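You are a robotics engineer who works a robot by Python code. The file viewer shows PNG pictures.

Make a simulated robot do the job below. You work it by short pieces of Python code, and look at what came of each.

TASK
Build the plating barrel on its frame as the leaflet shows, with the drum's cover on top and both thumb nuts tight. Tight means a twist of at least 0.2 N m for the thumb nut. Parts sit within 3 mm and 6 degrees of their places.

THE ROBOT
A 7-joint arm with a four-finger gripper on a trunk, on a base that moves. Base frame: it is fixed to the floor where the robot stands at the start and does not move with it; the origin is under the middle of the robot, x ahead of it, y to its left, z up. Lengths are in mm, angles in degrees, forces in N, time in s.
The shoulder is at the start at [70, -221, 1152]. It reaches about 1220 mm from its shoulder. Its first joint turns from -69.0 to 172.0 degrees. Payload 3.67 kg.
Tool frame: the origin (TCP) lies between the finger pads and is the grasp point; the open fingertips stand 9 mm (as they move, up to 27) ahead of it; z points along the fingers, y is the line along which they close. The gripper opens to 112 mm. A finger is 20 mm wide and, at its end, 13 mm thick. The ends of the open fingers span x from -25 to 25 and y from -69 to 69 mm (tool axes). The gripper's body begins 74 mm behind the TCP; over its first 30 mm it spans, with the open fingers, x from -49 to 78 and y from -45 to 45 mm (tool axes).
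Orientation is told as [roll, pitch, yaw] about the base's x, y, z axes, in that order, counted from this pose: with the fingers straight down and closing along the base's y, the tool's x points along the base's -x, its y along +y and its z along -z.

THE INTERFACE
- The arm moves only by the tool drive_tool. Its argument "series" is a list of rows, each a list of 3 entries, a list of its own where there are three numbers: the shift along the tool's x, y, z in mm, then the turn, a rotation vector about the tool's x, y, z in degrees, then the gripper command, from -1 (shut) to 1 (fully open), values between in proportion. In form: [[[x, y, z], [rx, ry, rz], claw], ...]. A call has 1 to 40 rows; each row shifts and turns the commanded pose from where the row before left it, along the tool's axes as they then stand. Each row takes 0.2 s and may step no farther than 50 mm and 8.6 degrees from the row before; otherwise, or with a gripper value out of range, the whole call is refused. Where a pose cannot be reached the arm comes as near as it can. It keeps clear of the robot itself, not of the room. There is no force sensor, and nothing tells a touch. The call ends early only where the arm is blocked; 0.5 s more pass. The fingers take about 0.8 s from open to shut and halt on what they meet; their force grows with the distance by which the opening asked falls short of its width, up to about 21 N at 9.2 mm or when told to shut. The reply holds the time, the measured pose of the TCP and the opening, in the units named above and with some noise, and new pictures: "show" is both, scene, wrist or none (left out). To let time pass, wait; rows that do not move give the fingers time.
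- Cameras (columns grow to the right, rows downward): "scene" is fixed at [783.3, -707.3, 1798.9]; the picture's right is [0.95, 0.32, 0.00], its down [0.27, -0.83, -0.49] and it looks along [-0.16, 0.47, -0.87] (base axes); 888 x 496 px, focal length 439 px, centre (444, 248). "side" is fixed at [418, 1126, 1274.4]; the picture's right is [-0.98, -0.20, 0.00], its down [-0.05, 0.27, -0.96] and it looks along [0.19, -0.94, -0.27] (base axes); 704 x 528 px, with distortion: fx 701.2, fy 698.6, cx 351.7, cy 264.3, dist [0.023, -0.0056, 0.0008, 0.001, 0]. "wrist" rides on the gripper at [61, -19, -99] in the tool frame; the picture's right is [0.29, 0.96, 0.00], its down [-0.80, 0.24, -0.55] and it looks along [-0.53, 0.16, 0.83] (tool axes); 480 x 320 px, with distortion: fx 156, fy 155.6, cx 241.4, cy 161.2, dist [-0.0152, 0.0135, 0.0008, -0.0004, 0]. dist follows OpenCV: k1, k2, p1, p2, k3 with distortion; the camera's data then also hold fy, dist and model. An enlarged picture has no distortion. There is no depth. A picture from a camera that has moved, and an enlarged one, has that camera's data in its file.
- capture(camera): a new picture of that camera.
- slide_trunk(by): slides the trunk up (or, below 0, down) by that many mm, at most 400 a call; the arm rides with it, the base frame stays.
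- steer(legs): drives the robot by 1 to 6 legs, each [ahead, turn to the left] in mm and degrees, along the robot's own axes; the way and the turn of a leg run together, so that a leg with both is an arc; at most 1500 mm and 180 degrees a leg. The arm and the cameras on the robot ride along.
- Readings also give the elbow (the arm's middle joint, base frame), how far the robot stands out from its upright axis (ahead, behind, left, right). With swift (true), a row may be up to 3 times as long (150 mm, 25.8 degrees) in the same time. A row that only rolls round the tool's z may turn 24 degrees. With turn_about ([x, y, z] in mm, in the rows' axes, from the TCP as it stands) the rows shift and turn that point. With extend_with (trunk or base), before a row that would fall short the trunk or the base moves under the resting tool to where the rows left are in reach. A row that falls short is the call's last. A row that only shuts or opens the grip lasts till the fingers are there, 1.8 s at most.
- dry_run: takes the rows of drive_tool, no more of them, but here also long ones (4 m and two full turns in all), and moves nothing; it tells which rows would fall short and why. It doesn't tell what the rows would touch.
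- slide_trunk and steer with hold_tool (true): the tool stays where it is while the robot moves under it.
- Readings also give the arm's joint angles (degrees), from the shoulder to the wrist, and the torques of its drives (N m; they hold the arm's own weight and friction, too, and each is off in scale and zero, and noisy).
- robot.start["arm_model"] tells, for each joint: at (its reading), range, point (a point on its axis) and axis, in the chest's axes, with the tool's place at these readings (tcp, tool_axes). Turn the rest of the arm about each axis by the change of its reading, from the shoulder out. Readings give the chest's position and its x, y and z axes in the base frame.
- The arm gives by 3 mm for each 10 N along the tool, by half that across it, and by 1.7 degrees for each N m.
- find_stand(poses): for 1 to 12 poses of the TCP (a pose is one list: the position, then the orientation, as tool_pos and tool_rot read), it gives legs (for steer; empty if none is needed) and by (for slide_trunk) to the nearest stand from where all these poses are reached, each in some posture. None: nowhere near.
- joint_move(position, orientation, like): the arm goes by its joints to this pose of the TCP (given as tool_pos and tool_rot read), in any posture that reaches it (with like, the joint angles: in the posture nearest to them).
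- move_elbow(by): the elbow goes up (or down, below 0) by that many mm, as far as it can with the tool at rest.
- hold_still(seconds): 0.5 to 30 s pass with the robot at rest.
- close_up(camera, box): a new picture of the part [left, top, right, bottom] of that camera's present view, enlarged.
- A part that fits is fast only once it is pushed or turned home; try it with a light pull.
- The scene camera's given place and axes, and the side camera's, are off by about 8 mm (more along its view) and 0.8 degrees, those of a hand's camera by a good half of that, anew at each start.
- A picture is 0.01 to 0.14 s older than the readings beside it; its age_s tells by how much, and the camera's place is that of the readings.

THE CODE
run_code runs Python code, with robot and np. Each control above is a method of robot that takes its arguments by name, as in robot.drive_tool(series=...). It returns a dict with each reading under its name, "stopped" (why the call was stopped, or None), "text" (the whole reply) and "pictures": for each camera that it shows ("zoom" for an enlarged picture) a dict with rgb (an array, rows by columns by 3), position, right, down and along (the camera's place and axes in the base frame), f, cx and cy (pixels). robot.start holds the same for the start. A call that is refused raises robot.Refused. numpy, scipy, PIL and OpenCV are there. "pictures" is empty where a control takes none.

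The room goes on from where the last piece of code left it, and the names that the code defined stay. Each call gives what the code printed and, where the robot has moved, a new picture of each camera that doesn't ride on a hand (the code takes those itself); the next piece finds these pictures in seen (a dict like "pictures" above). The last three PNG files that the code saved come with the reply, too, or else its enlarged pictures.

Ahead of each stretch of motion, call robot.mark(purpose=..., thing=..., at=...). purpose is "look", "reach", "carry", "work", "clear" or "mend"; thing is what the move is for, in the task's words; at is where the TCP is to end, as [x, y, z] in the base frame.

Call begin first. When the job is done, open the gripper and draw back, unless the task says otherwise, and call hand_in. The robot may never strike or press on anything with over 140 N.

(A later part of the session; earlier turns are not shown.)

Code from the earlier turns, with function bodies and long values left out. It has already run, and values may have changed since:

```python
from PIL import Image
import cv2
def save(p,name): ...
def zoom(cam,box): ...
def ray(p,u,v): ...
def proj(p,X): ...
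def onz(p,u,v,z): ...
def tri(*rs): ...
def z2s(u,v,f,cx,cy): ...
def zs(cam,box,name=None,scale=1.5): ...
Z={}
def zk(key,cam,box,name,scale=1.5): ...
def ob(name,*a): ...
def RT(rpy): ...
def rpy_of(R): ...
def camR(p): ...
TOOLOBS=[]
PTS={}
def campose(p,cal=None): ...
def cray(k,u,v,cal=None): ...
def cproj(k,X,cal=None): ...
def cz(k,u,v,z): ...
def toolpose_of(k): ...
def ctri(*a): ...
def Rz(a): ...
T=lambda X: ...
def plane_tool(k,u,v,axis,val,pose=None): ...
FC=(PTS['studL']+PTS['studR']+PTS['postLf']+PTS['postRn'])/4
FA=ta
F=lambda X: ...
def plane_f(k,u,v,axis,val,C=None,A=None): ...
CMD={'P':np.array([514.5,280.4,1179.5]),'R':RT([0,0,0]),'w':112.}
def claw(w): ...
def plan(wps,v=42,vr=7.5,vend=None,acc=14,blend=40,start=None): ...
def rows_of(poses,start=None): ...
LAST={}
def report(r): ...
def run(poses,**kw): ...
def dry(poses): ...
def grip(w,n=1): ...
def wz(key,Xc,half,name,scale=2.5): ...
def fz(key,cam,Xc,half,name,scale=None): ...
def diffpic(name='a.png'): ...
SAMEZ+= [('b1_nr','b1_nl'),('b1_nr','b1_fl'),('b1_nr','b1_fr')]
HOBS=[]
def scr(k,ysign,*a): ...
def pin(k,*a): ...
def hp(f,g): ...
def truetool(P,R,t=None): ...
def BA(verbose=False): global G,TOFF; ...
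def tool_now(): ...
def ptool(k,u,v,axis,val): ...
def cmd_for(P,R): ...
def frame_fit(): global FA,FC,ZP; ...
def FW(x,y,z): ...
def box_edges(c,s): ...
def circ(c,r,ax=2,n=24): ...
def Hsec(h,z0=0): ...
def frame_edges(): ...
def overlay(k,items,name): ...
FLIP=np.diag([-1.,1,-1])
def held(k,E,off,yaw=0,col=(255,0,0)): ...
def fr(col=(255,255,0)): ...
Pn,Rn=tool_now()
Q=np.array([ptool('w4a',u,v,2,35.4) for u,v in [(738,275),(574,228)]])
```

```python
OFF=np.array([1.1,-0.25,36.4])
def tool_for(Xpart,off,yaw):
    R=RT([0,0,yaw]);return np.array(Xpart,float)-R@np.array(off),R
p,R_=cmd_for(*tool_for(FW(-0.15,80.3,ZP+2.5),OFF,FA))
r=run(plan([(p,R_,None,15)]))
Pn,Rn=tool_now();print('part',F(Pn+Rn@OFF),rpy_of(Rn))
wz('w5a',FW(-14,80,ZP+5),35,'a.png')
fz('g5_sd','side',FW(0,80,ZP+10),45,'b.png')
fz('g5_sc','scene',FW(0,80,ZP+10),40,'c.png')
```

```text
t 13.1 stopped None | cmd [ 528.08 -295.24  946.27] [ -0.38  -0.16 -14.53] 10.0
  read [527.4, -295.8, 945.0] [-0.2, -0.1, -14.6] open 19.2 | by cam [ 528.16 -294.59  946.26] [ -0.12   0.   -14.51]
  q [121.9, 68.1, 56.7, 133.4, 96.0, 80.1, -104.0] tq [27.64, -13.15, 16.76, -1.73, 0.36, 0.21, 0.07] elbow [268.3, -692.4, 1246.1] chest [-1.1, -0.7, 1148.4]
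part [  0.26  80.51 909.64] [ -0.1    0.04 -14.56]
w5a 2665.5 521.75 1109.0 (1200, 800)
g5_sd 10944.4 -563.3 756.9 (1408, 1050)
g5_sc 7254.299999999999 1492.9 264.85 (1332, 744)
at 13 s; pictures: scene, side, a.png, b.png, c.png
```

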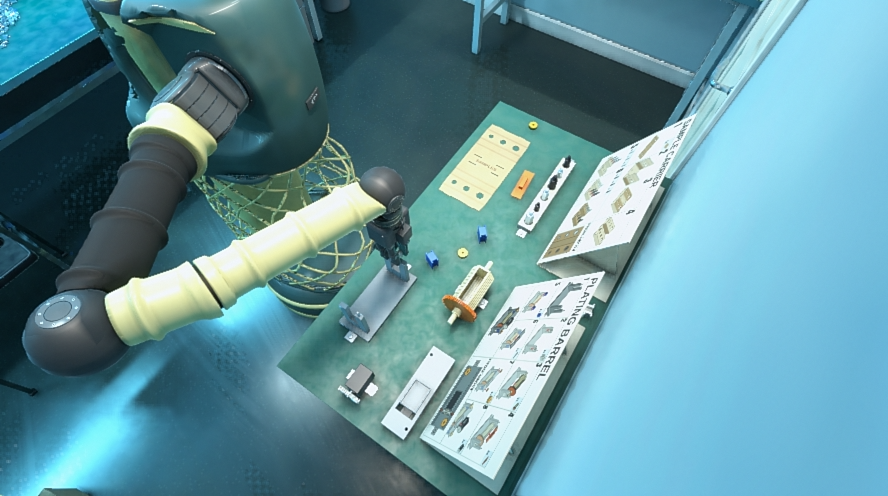

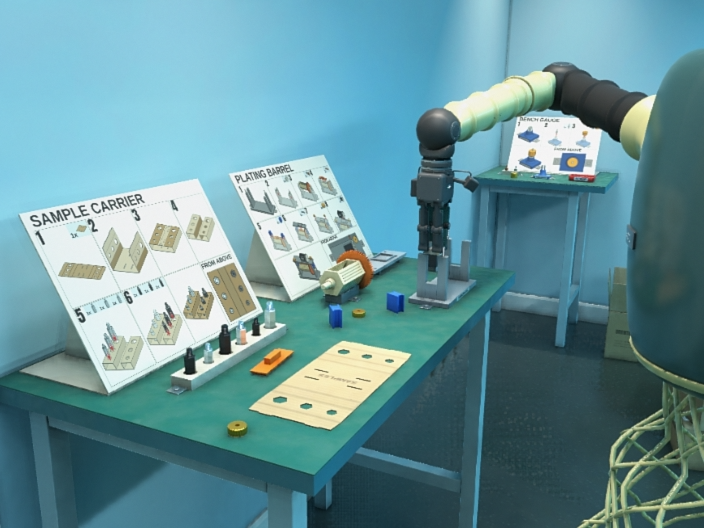

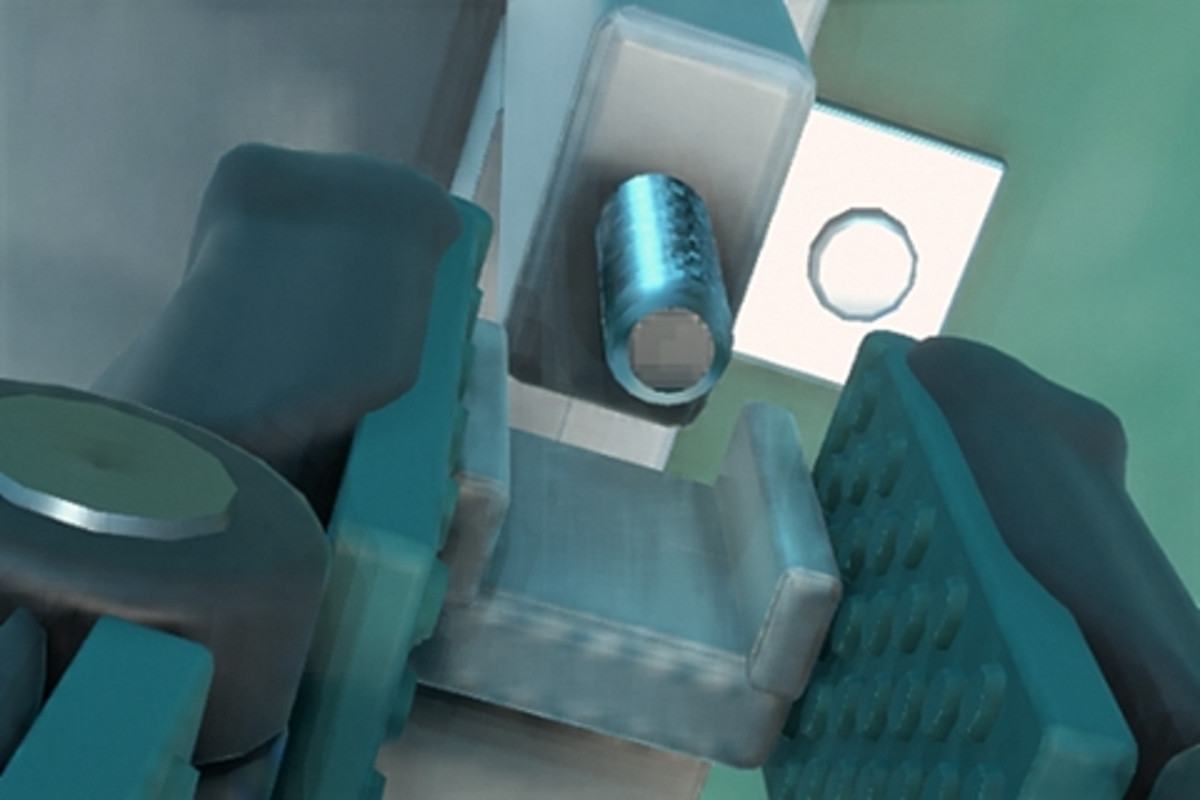

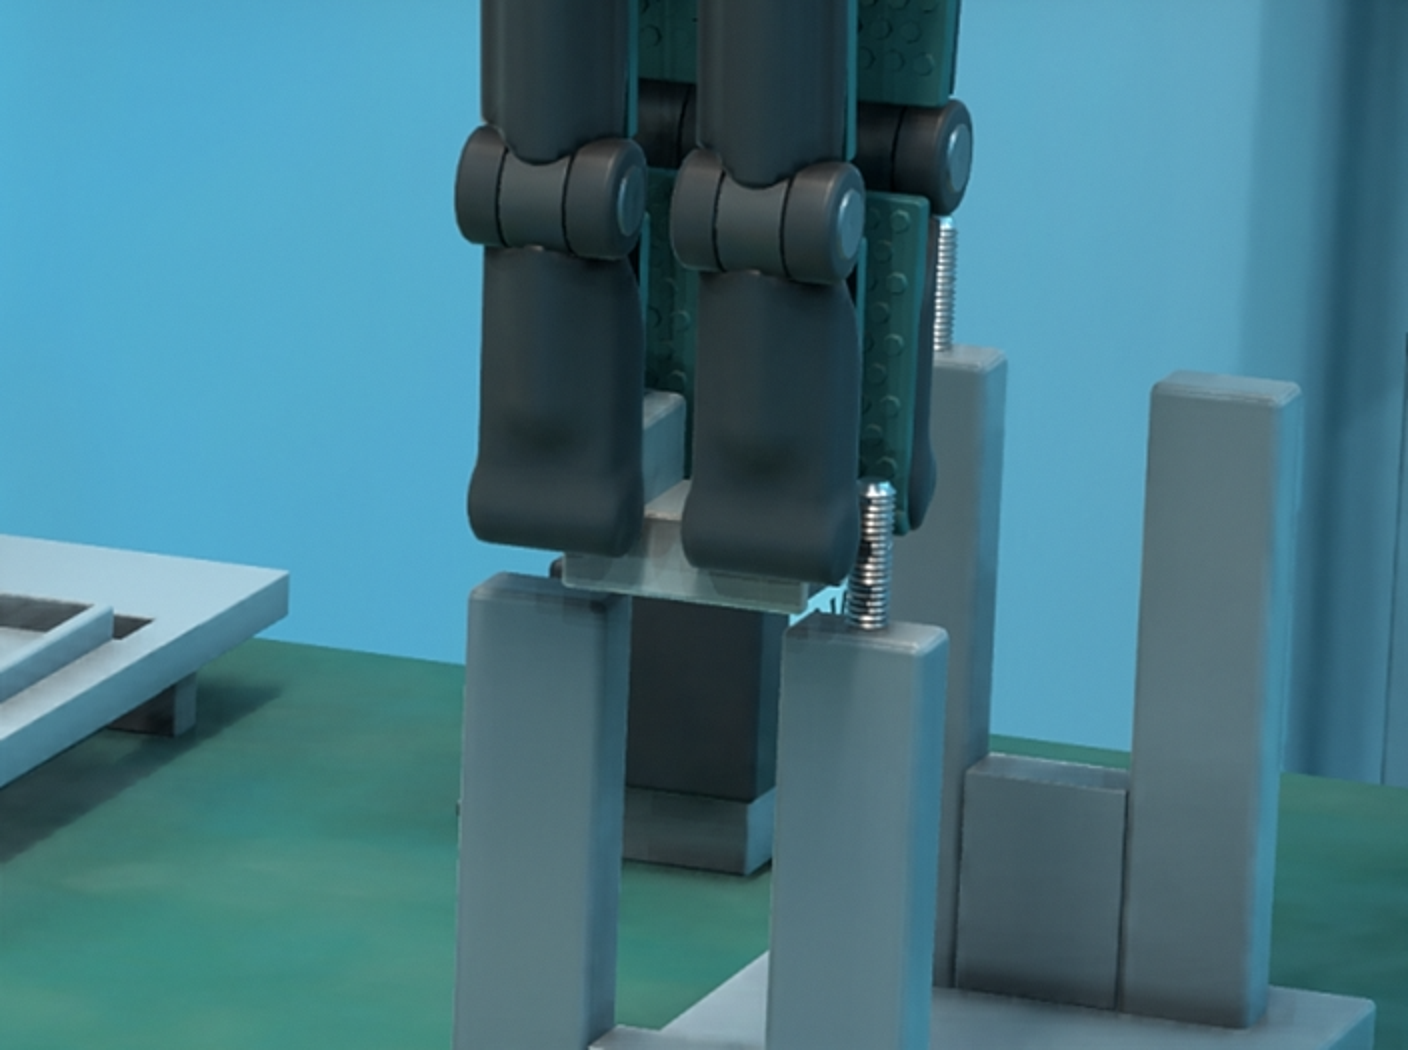

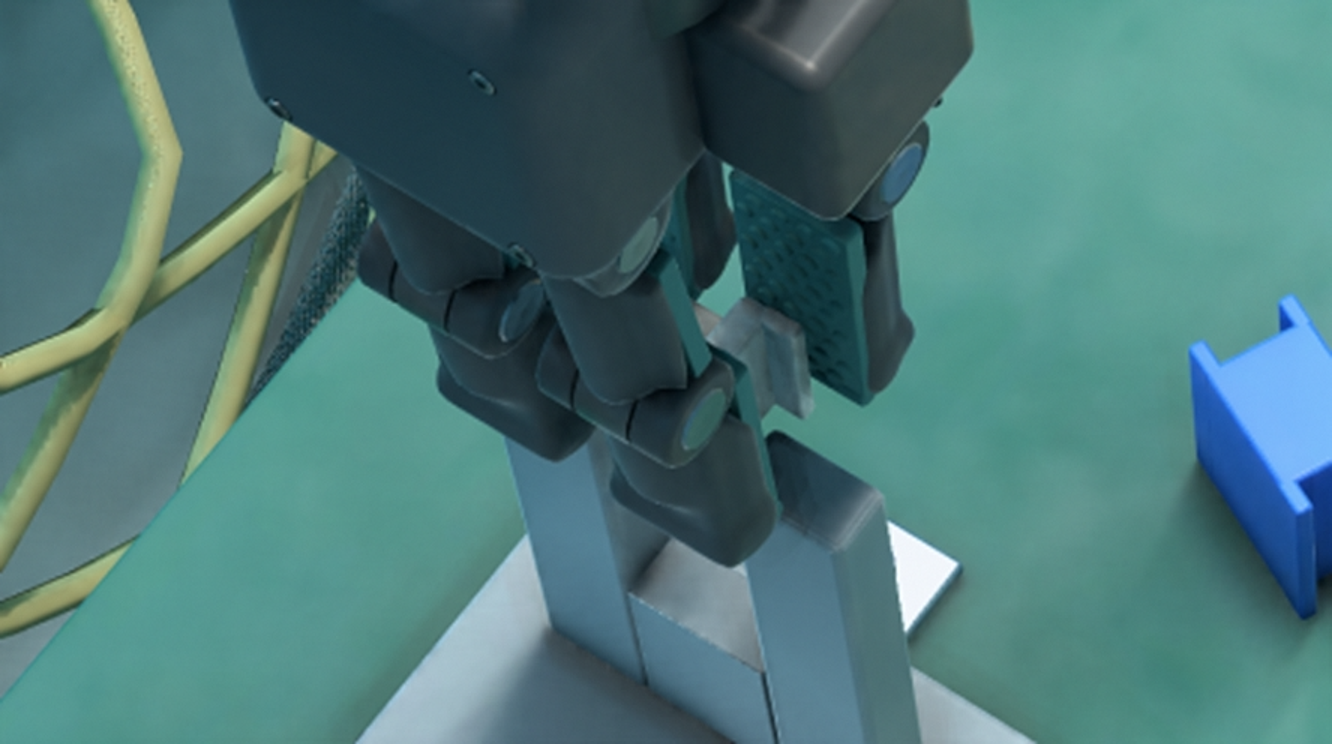

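```python
overlay('w5a',[fr(),held('w5a',Hsec(24.3),OFF)],'a.png')
overlay('g5_sd',[fr(),held('g5_sd',Hsec(24.3),OFF)],'b.png')
overlay('g5_sc',[fr(),held('g5_sc',Hsec(24.3),OFF)],'c.png')
print('stud',F(cz('w5a',671,350,PTS['studL'][2])), 'groove',[F(cz('w5a',u,v,909.7)) for u,v in [(716,485),(510,429),(746,405),(502,323)]],'post',[F(cz('w5a',u,v,ZP-1)) for u,v in [(505,374),(697,428),(816,66),(613,0)]])
```

```text
stud [-22.34  79.82 927.33] groove [array([-11.11,  87.1 , 909.7 ]), array([-10.77,  75.57, 909.7 ]), array([-15.73,  87.15, 909.7 ]), array([-16.06,  73.51, 909.7 ])] post [array([-12.51,  74.74, 906.43]), array([-12.77,  85.62, 906.43]), array([-32.32,  85.16, 906.43]), array([-32.25,  74.34, 906.43])]
at 13 s; pictures: a.png, b.png, c.png
```

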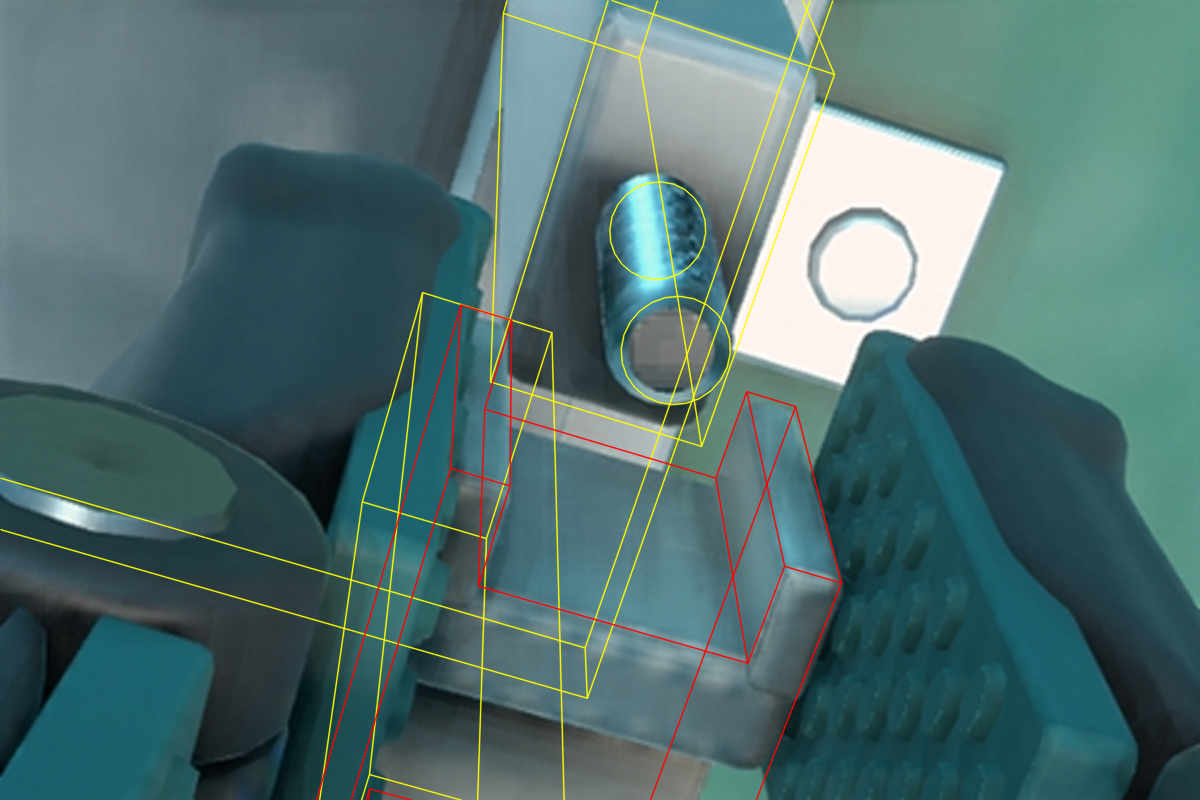

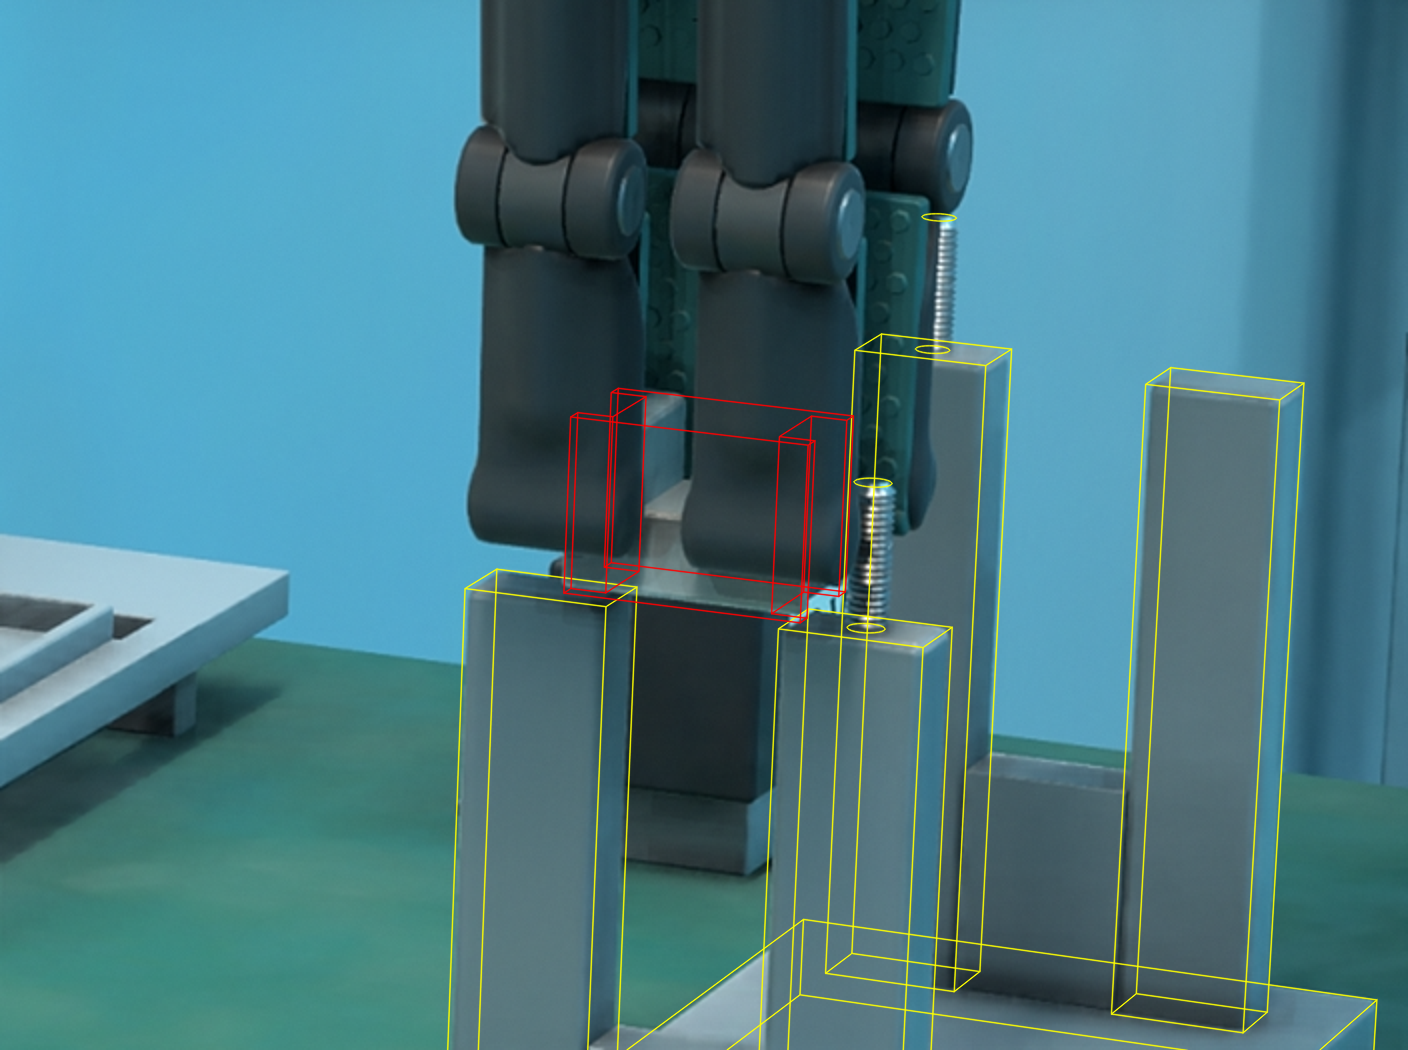

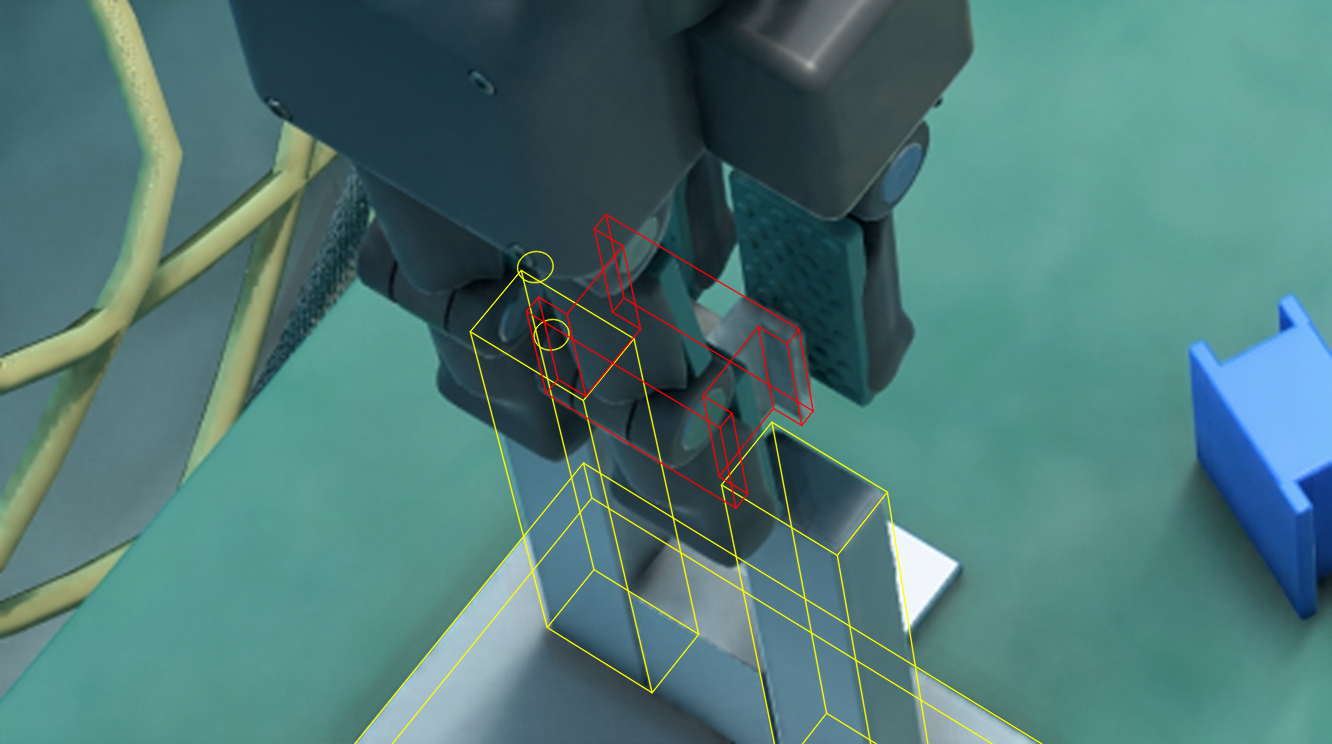

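```python
OFF=np.array([0.8,-0.15,35.4])
p=CMD['P']+Rz(FA)@[-0.4,-0.4,0];R_=Rz(-0.2)@CMD['R']
r=run(plan([(p+[0,0,-1.5],R_,None,4),(p+[0,0,-12],R_,None,6)],blend=1))
Pn,Rn=tool_now();print('part',F(Pn+Rn@OFF),rpy_of(Rn))
wz('w6a',FW(-14,80,ZP+5),35,'a.png')
fz('g6_sd','side',FW(0,80,ZP+10),45,'b.png')
```

```text
t 14.2 stopped None | cmd [ 527.6  -295.53  934.27] [ -0.38  -0.16 -14.73] 10.0
  read [527.3, -295.5, 934.6] [-0.2, -0.2, -14.6] open 19.2 | by cam [ 528.01 -293.78  935.13] [  0.01  -0.12 -14.47]
  q [121.1, 68.1, 56.0, 133.6, 94.8, 79.1, -103.8] tq [27.08, -12.69, 17.33, -1.04, 0.59, 0.3, 0.05] elbow [270.4, -692.3, 1243.8] chest [-1.3, -0.7, 1148.3]
part [  0.29  81.44 899.51] [  0.03  -0.08 -14.52]
w6a 2636.5 539.0 1024.75 (1200, 800)
g6_sd 10944.4 -563.3 756.9 (1408, 1050)
at 14 s; pictures: scene, side, a.png, b.png
```

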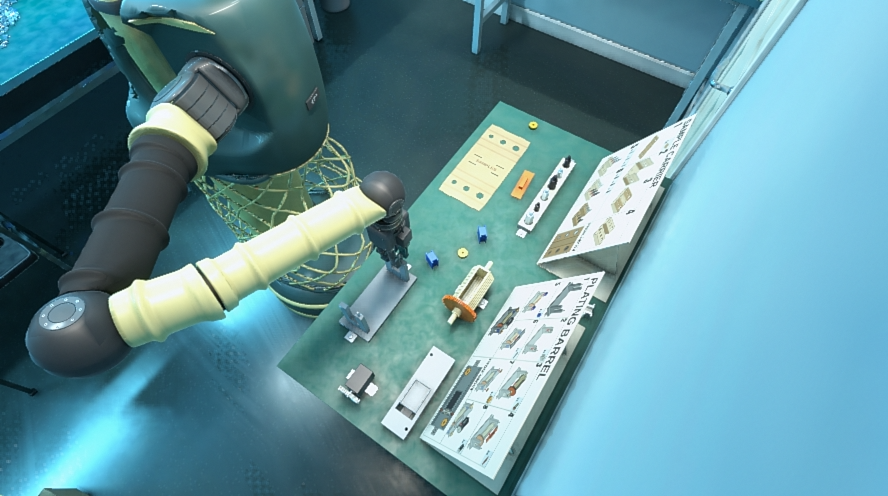

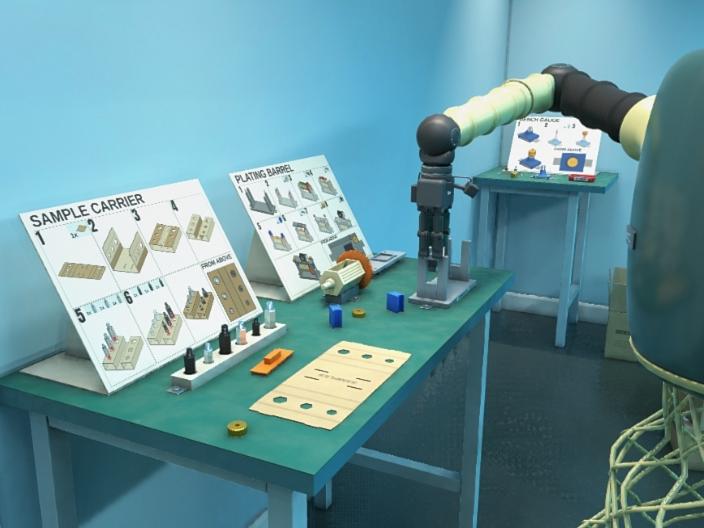

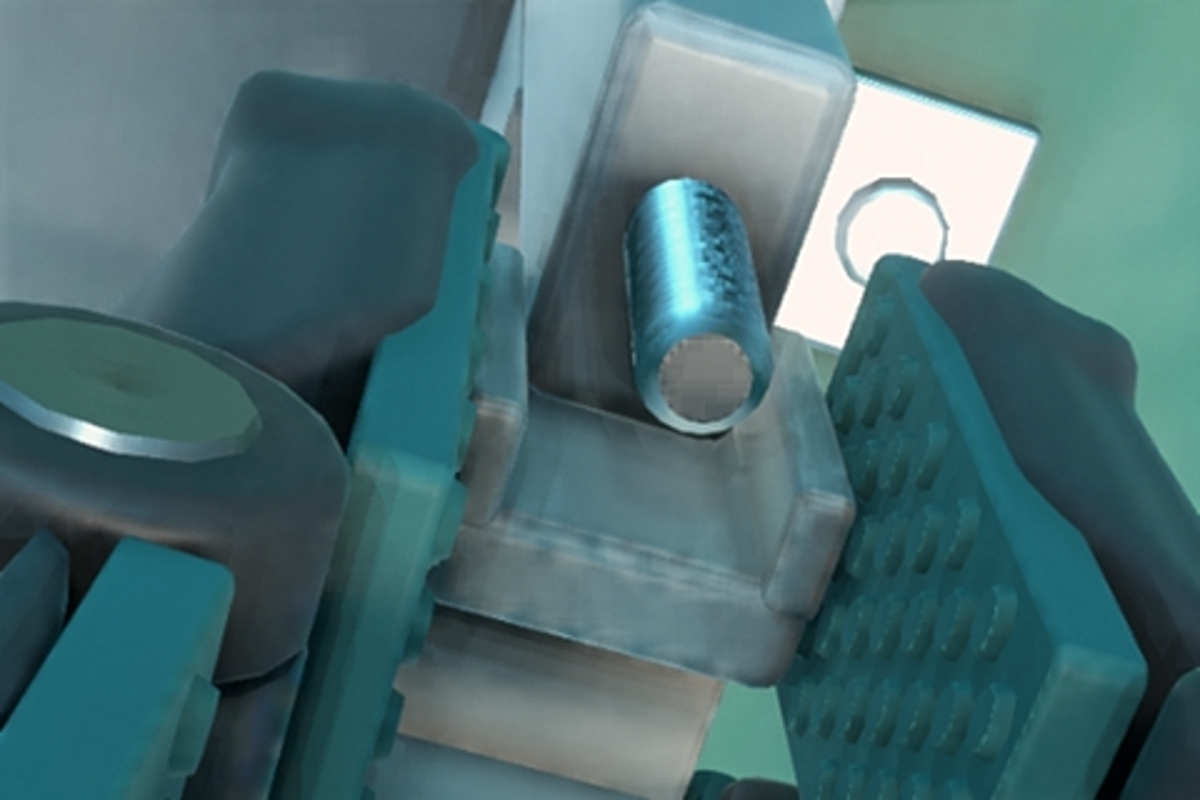

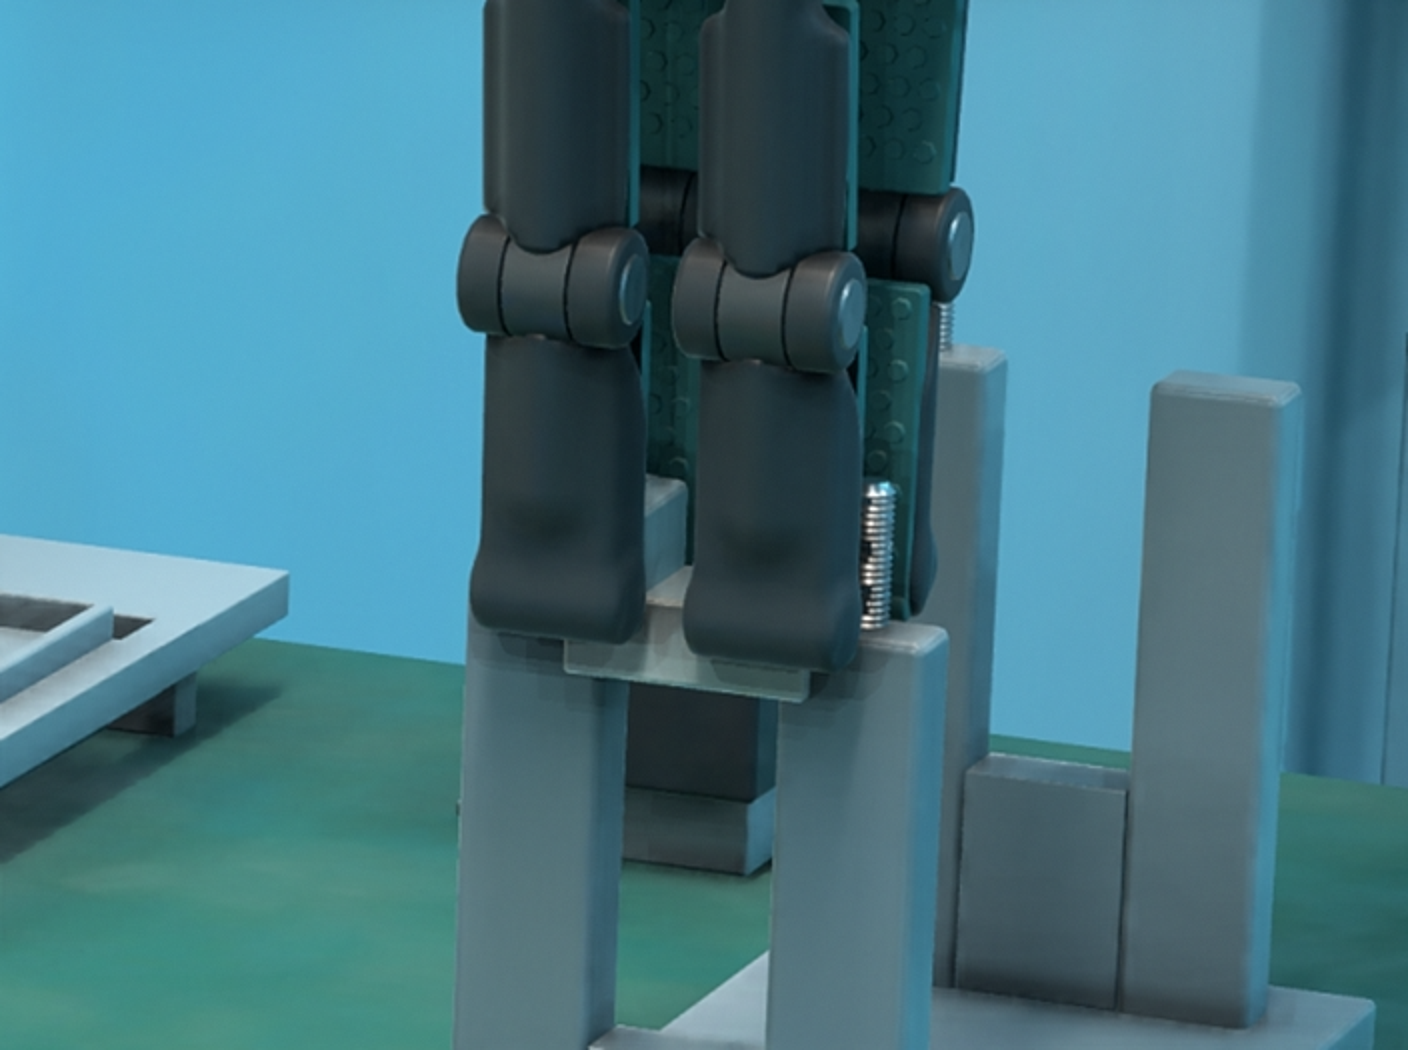

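```python
zb=plane_f('g6_sd',685,687,1,89.25)[2];zs_=plane_f('fr_sd',542,721,1,85.7)[2];print(zb,zs_,plane_f('fr_sd',821,512,1,-74.3)[2])
ZS=zs_
r=run(plan([(CMD['P']+[0,0,zs_-zb-0.3],None,None,16)],vend=4))
fz('g7_sd','side',FW(0,80,ZP-40),45,'b.png')
wz('w7a',LAST['P']+[0,0,-20],50,'a.png')
```

```text
898.6140653576476 845.1855432383634 845.6076207874337
t 15.5 stopped None | cmd [ 527.6  -295.53  880.54] [ -0.38  -0.16 -14.73] 10.0
  read [527.9, -296.0, 880.5] [-0.5, -0.1, -14.7] open 19.2 | by cam [ 526.53 -293.88  880.25] [ -0.45  -0.18 -14.66]
  q [115.5, 67.3, 54.4, 133.4, 88.6, 75.3, -102.0] tq [25.85, -12.13, 16.72, 1.64, 1.01, -0.84, 0.02] elbow [285.0, -693.4, 1227.9] chest [-0.1, -0.7, 1149.1]
g7_sd 10944.4 -547.3 396.9 (1408, 1050)
w7a 1851.5 605.25 636.25 (1200, 800)
at 15 s; pictures: scene, side, b.png, a.png
```

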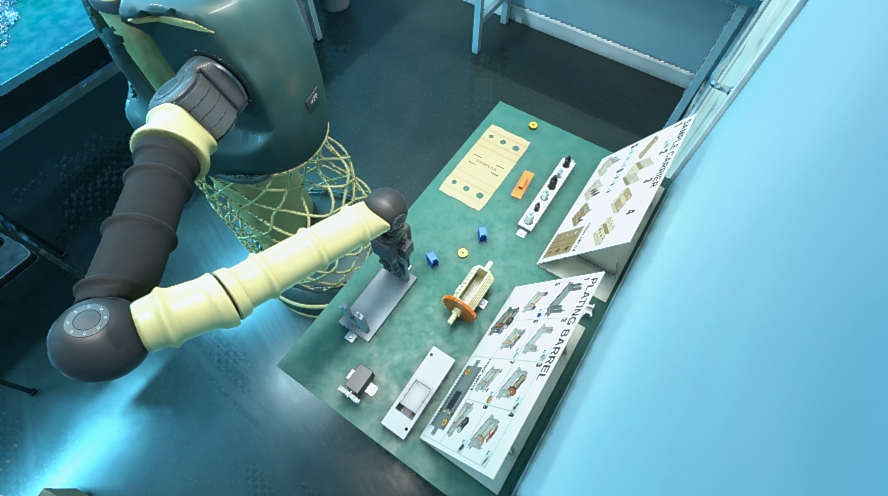

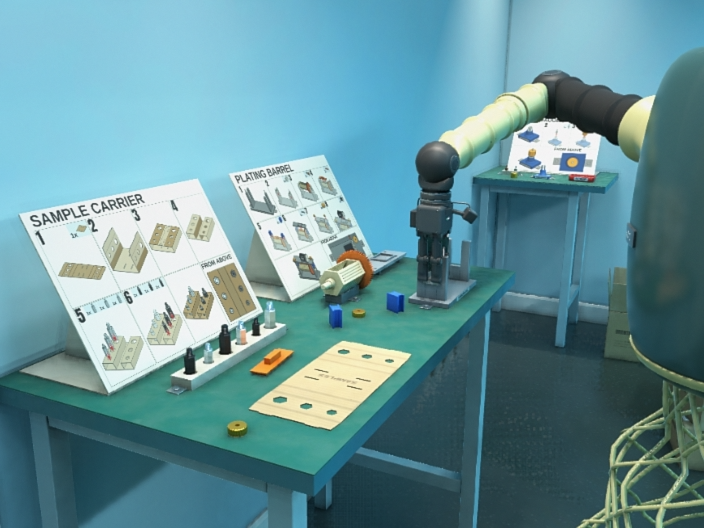

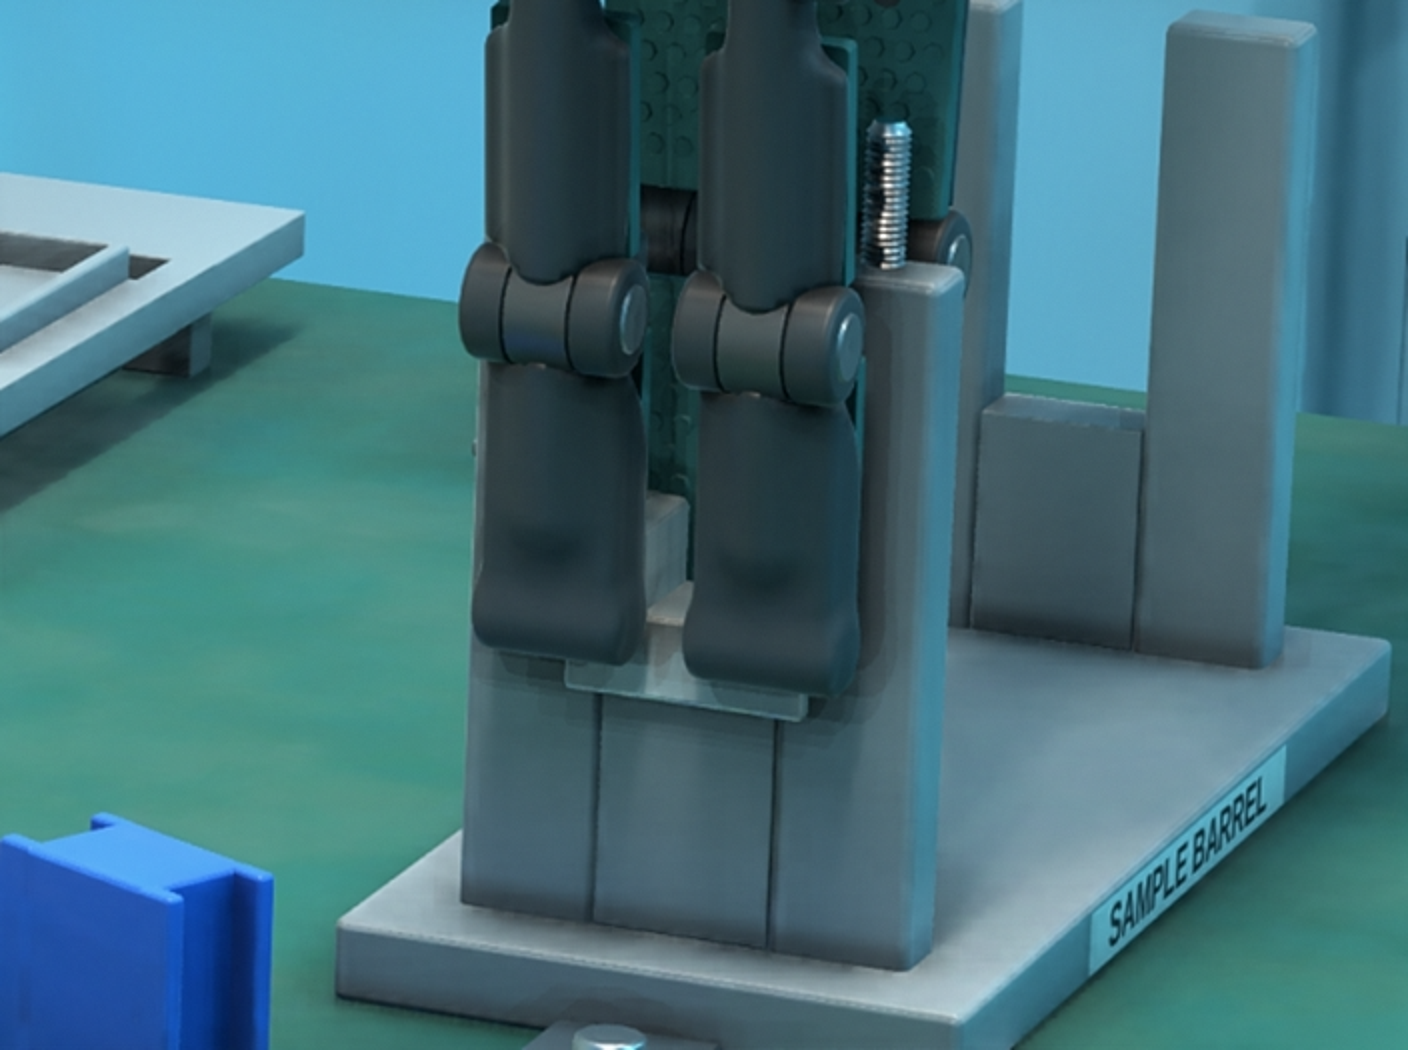

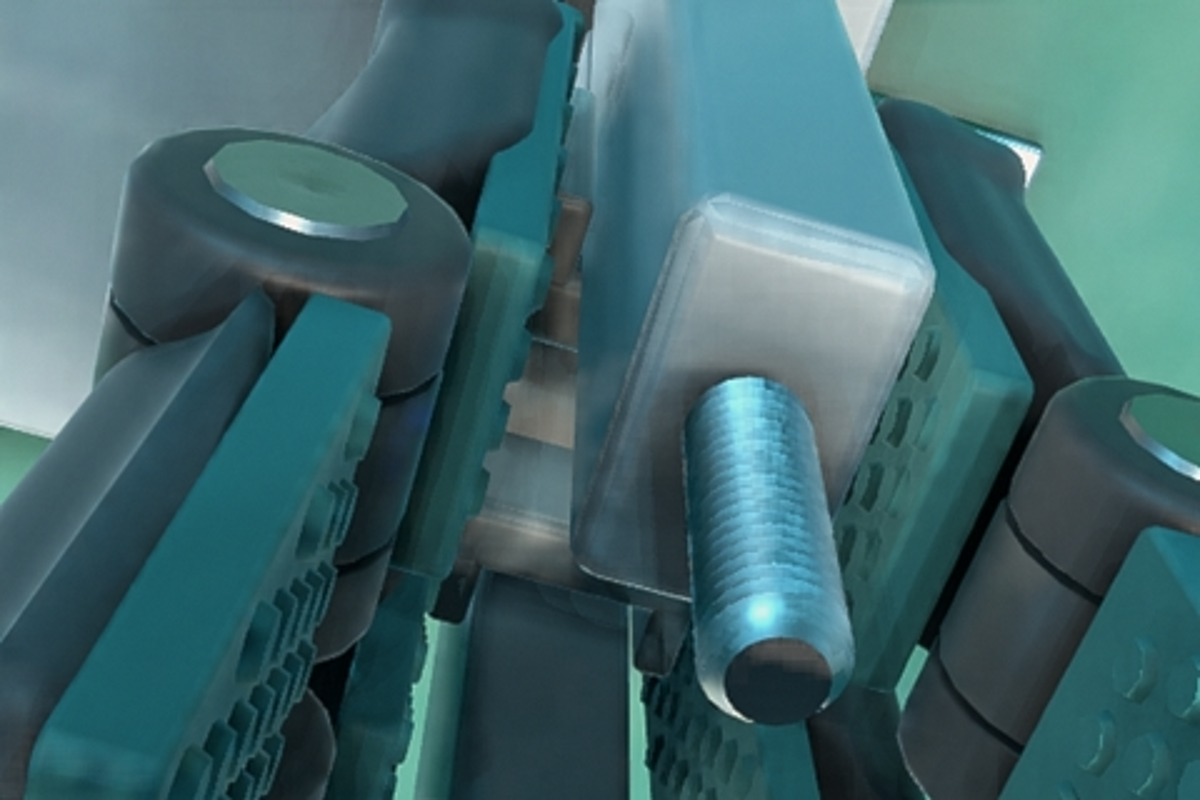

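```python
for u,v in [(247,410),(290,520),(340,620)]: print('link',[ptool('w0f',u,v,0,x) for x in (15,20)])
print('knuckle open',ptool('w0f',272,318,0,25.7),ptool('w0f',1140,548,0,25.7))
ZT=PTS['tab_nl'][2];e=PTS['tab_nl']-PTS['tab_nr'];ta=np.degrees(np.arctan2(e[1],e[0]))-90;print(ta,ZT)
zk('gap_sc1','scene',[525,245,625,301],'a.png',1.5)
zk('gap_sd1','side',[185,155,265,215],'b.png',2)
zk('gap_sd2','side',[235,265,315,325],'c.png',2)
```

```text
link [array([  15.  ,   -4.35, -103.38]), array([  20.  ,   -5.99, -103.26])]
link [array([  15.  ,    0.92, -110.55]), array([  20.  ,   -1.33, -109.6 ])]
link [array([  15.  ,    5.33, -114.94]), array([  20.  ,    2.57, -113.48])]
knuckle open [ 25.7   -3.25 -95.12] [  25.7   229.19 -123.35]
-14.912079336146732 798.9725431831885
gap_sc1 5829.299999999999 -1074.1999999999998 40.150000000000006 (1332, 744)
gap_sd1 12224.4 2912.1 1911.9 (1408, 1050)
gap_sd2 12208.0 2039.1 -10.9 (1408, 1050)
at 15 s; pictures: a.png, b.png, c.png
```

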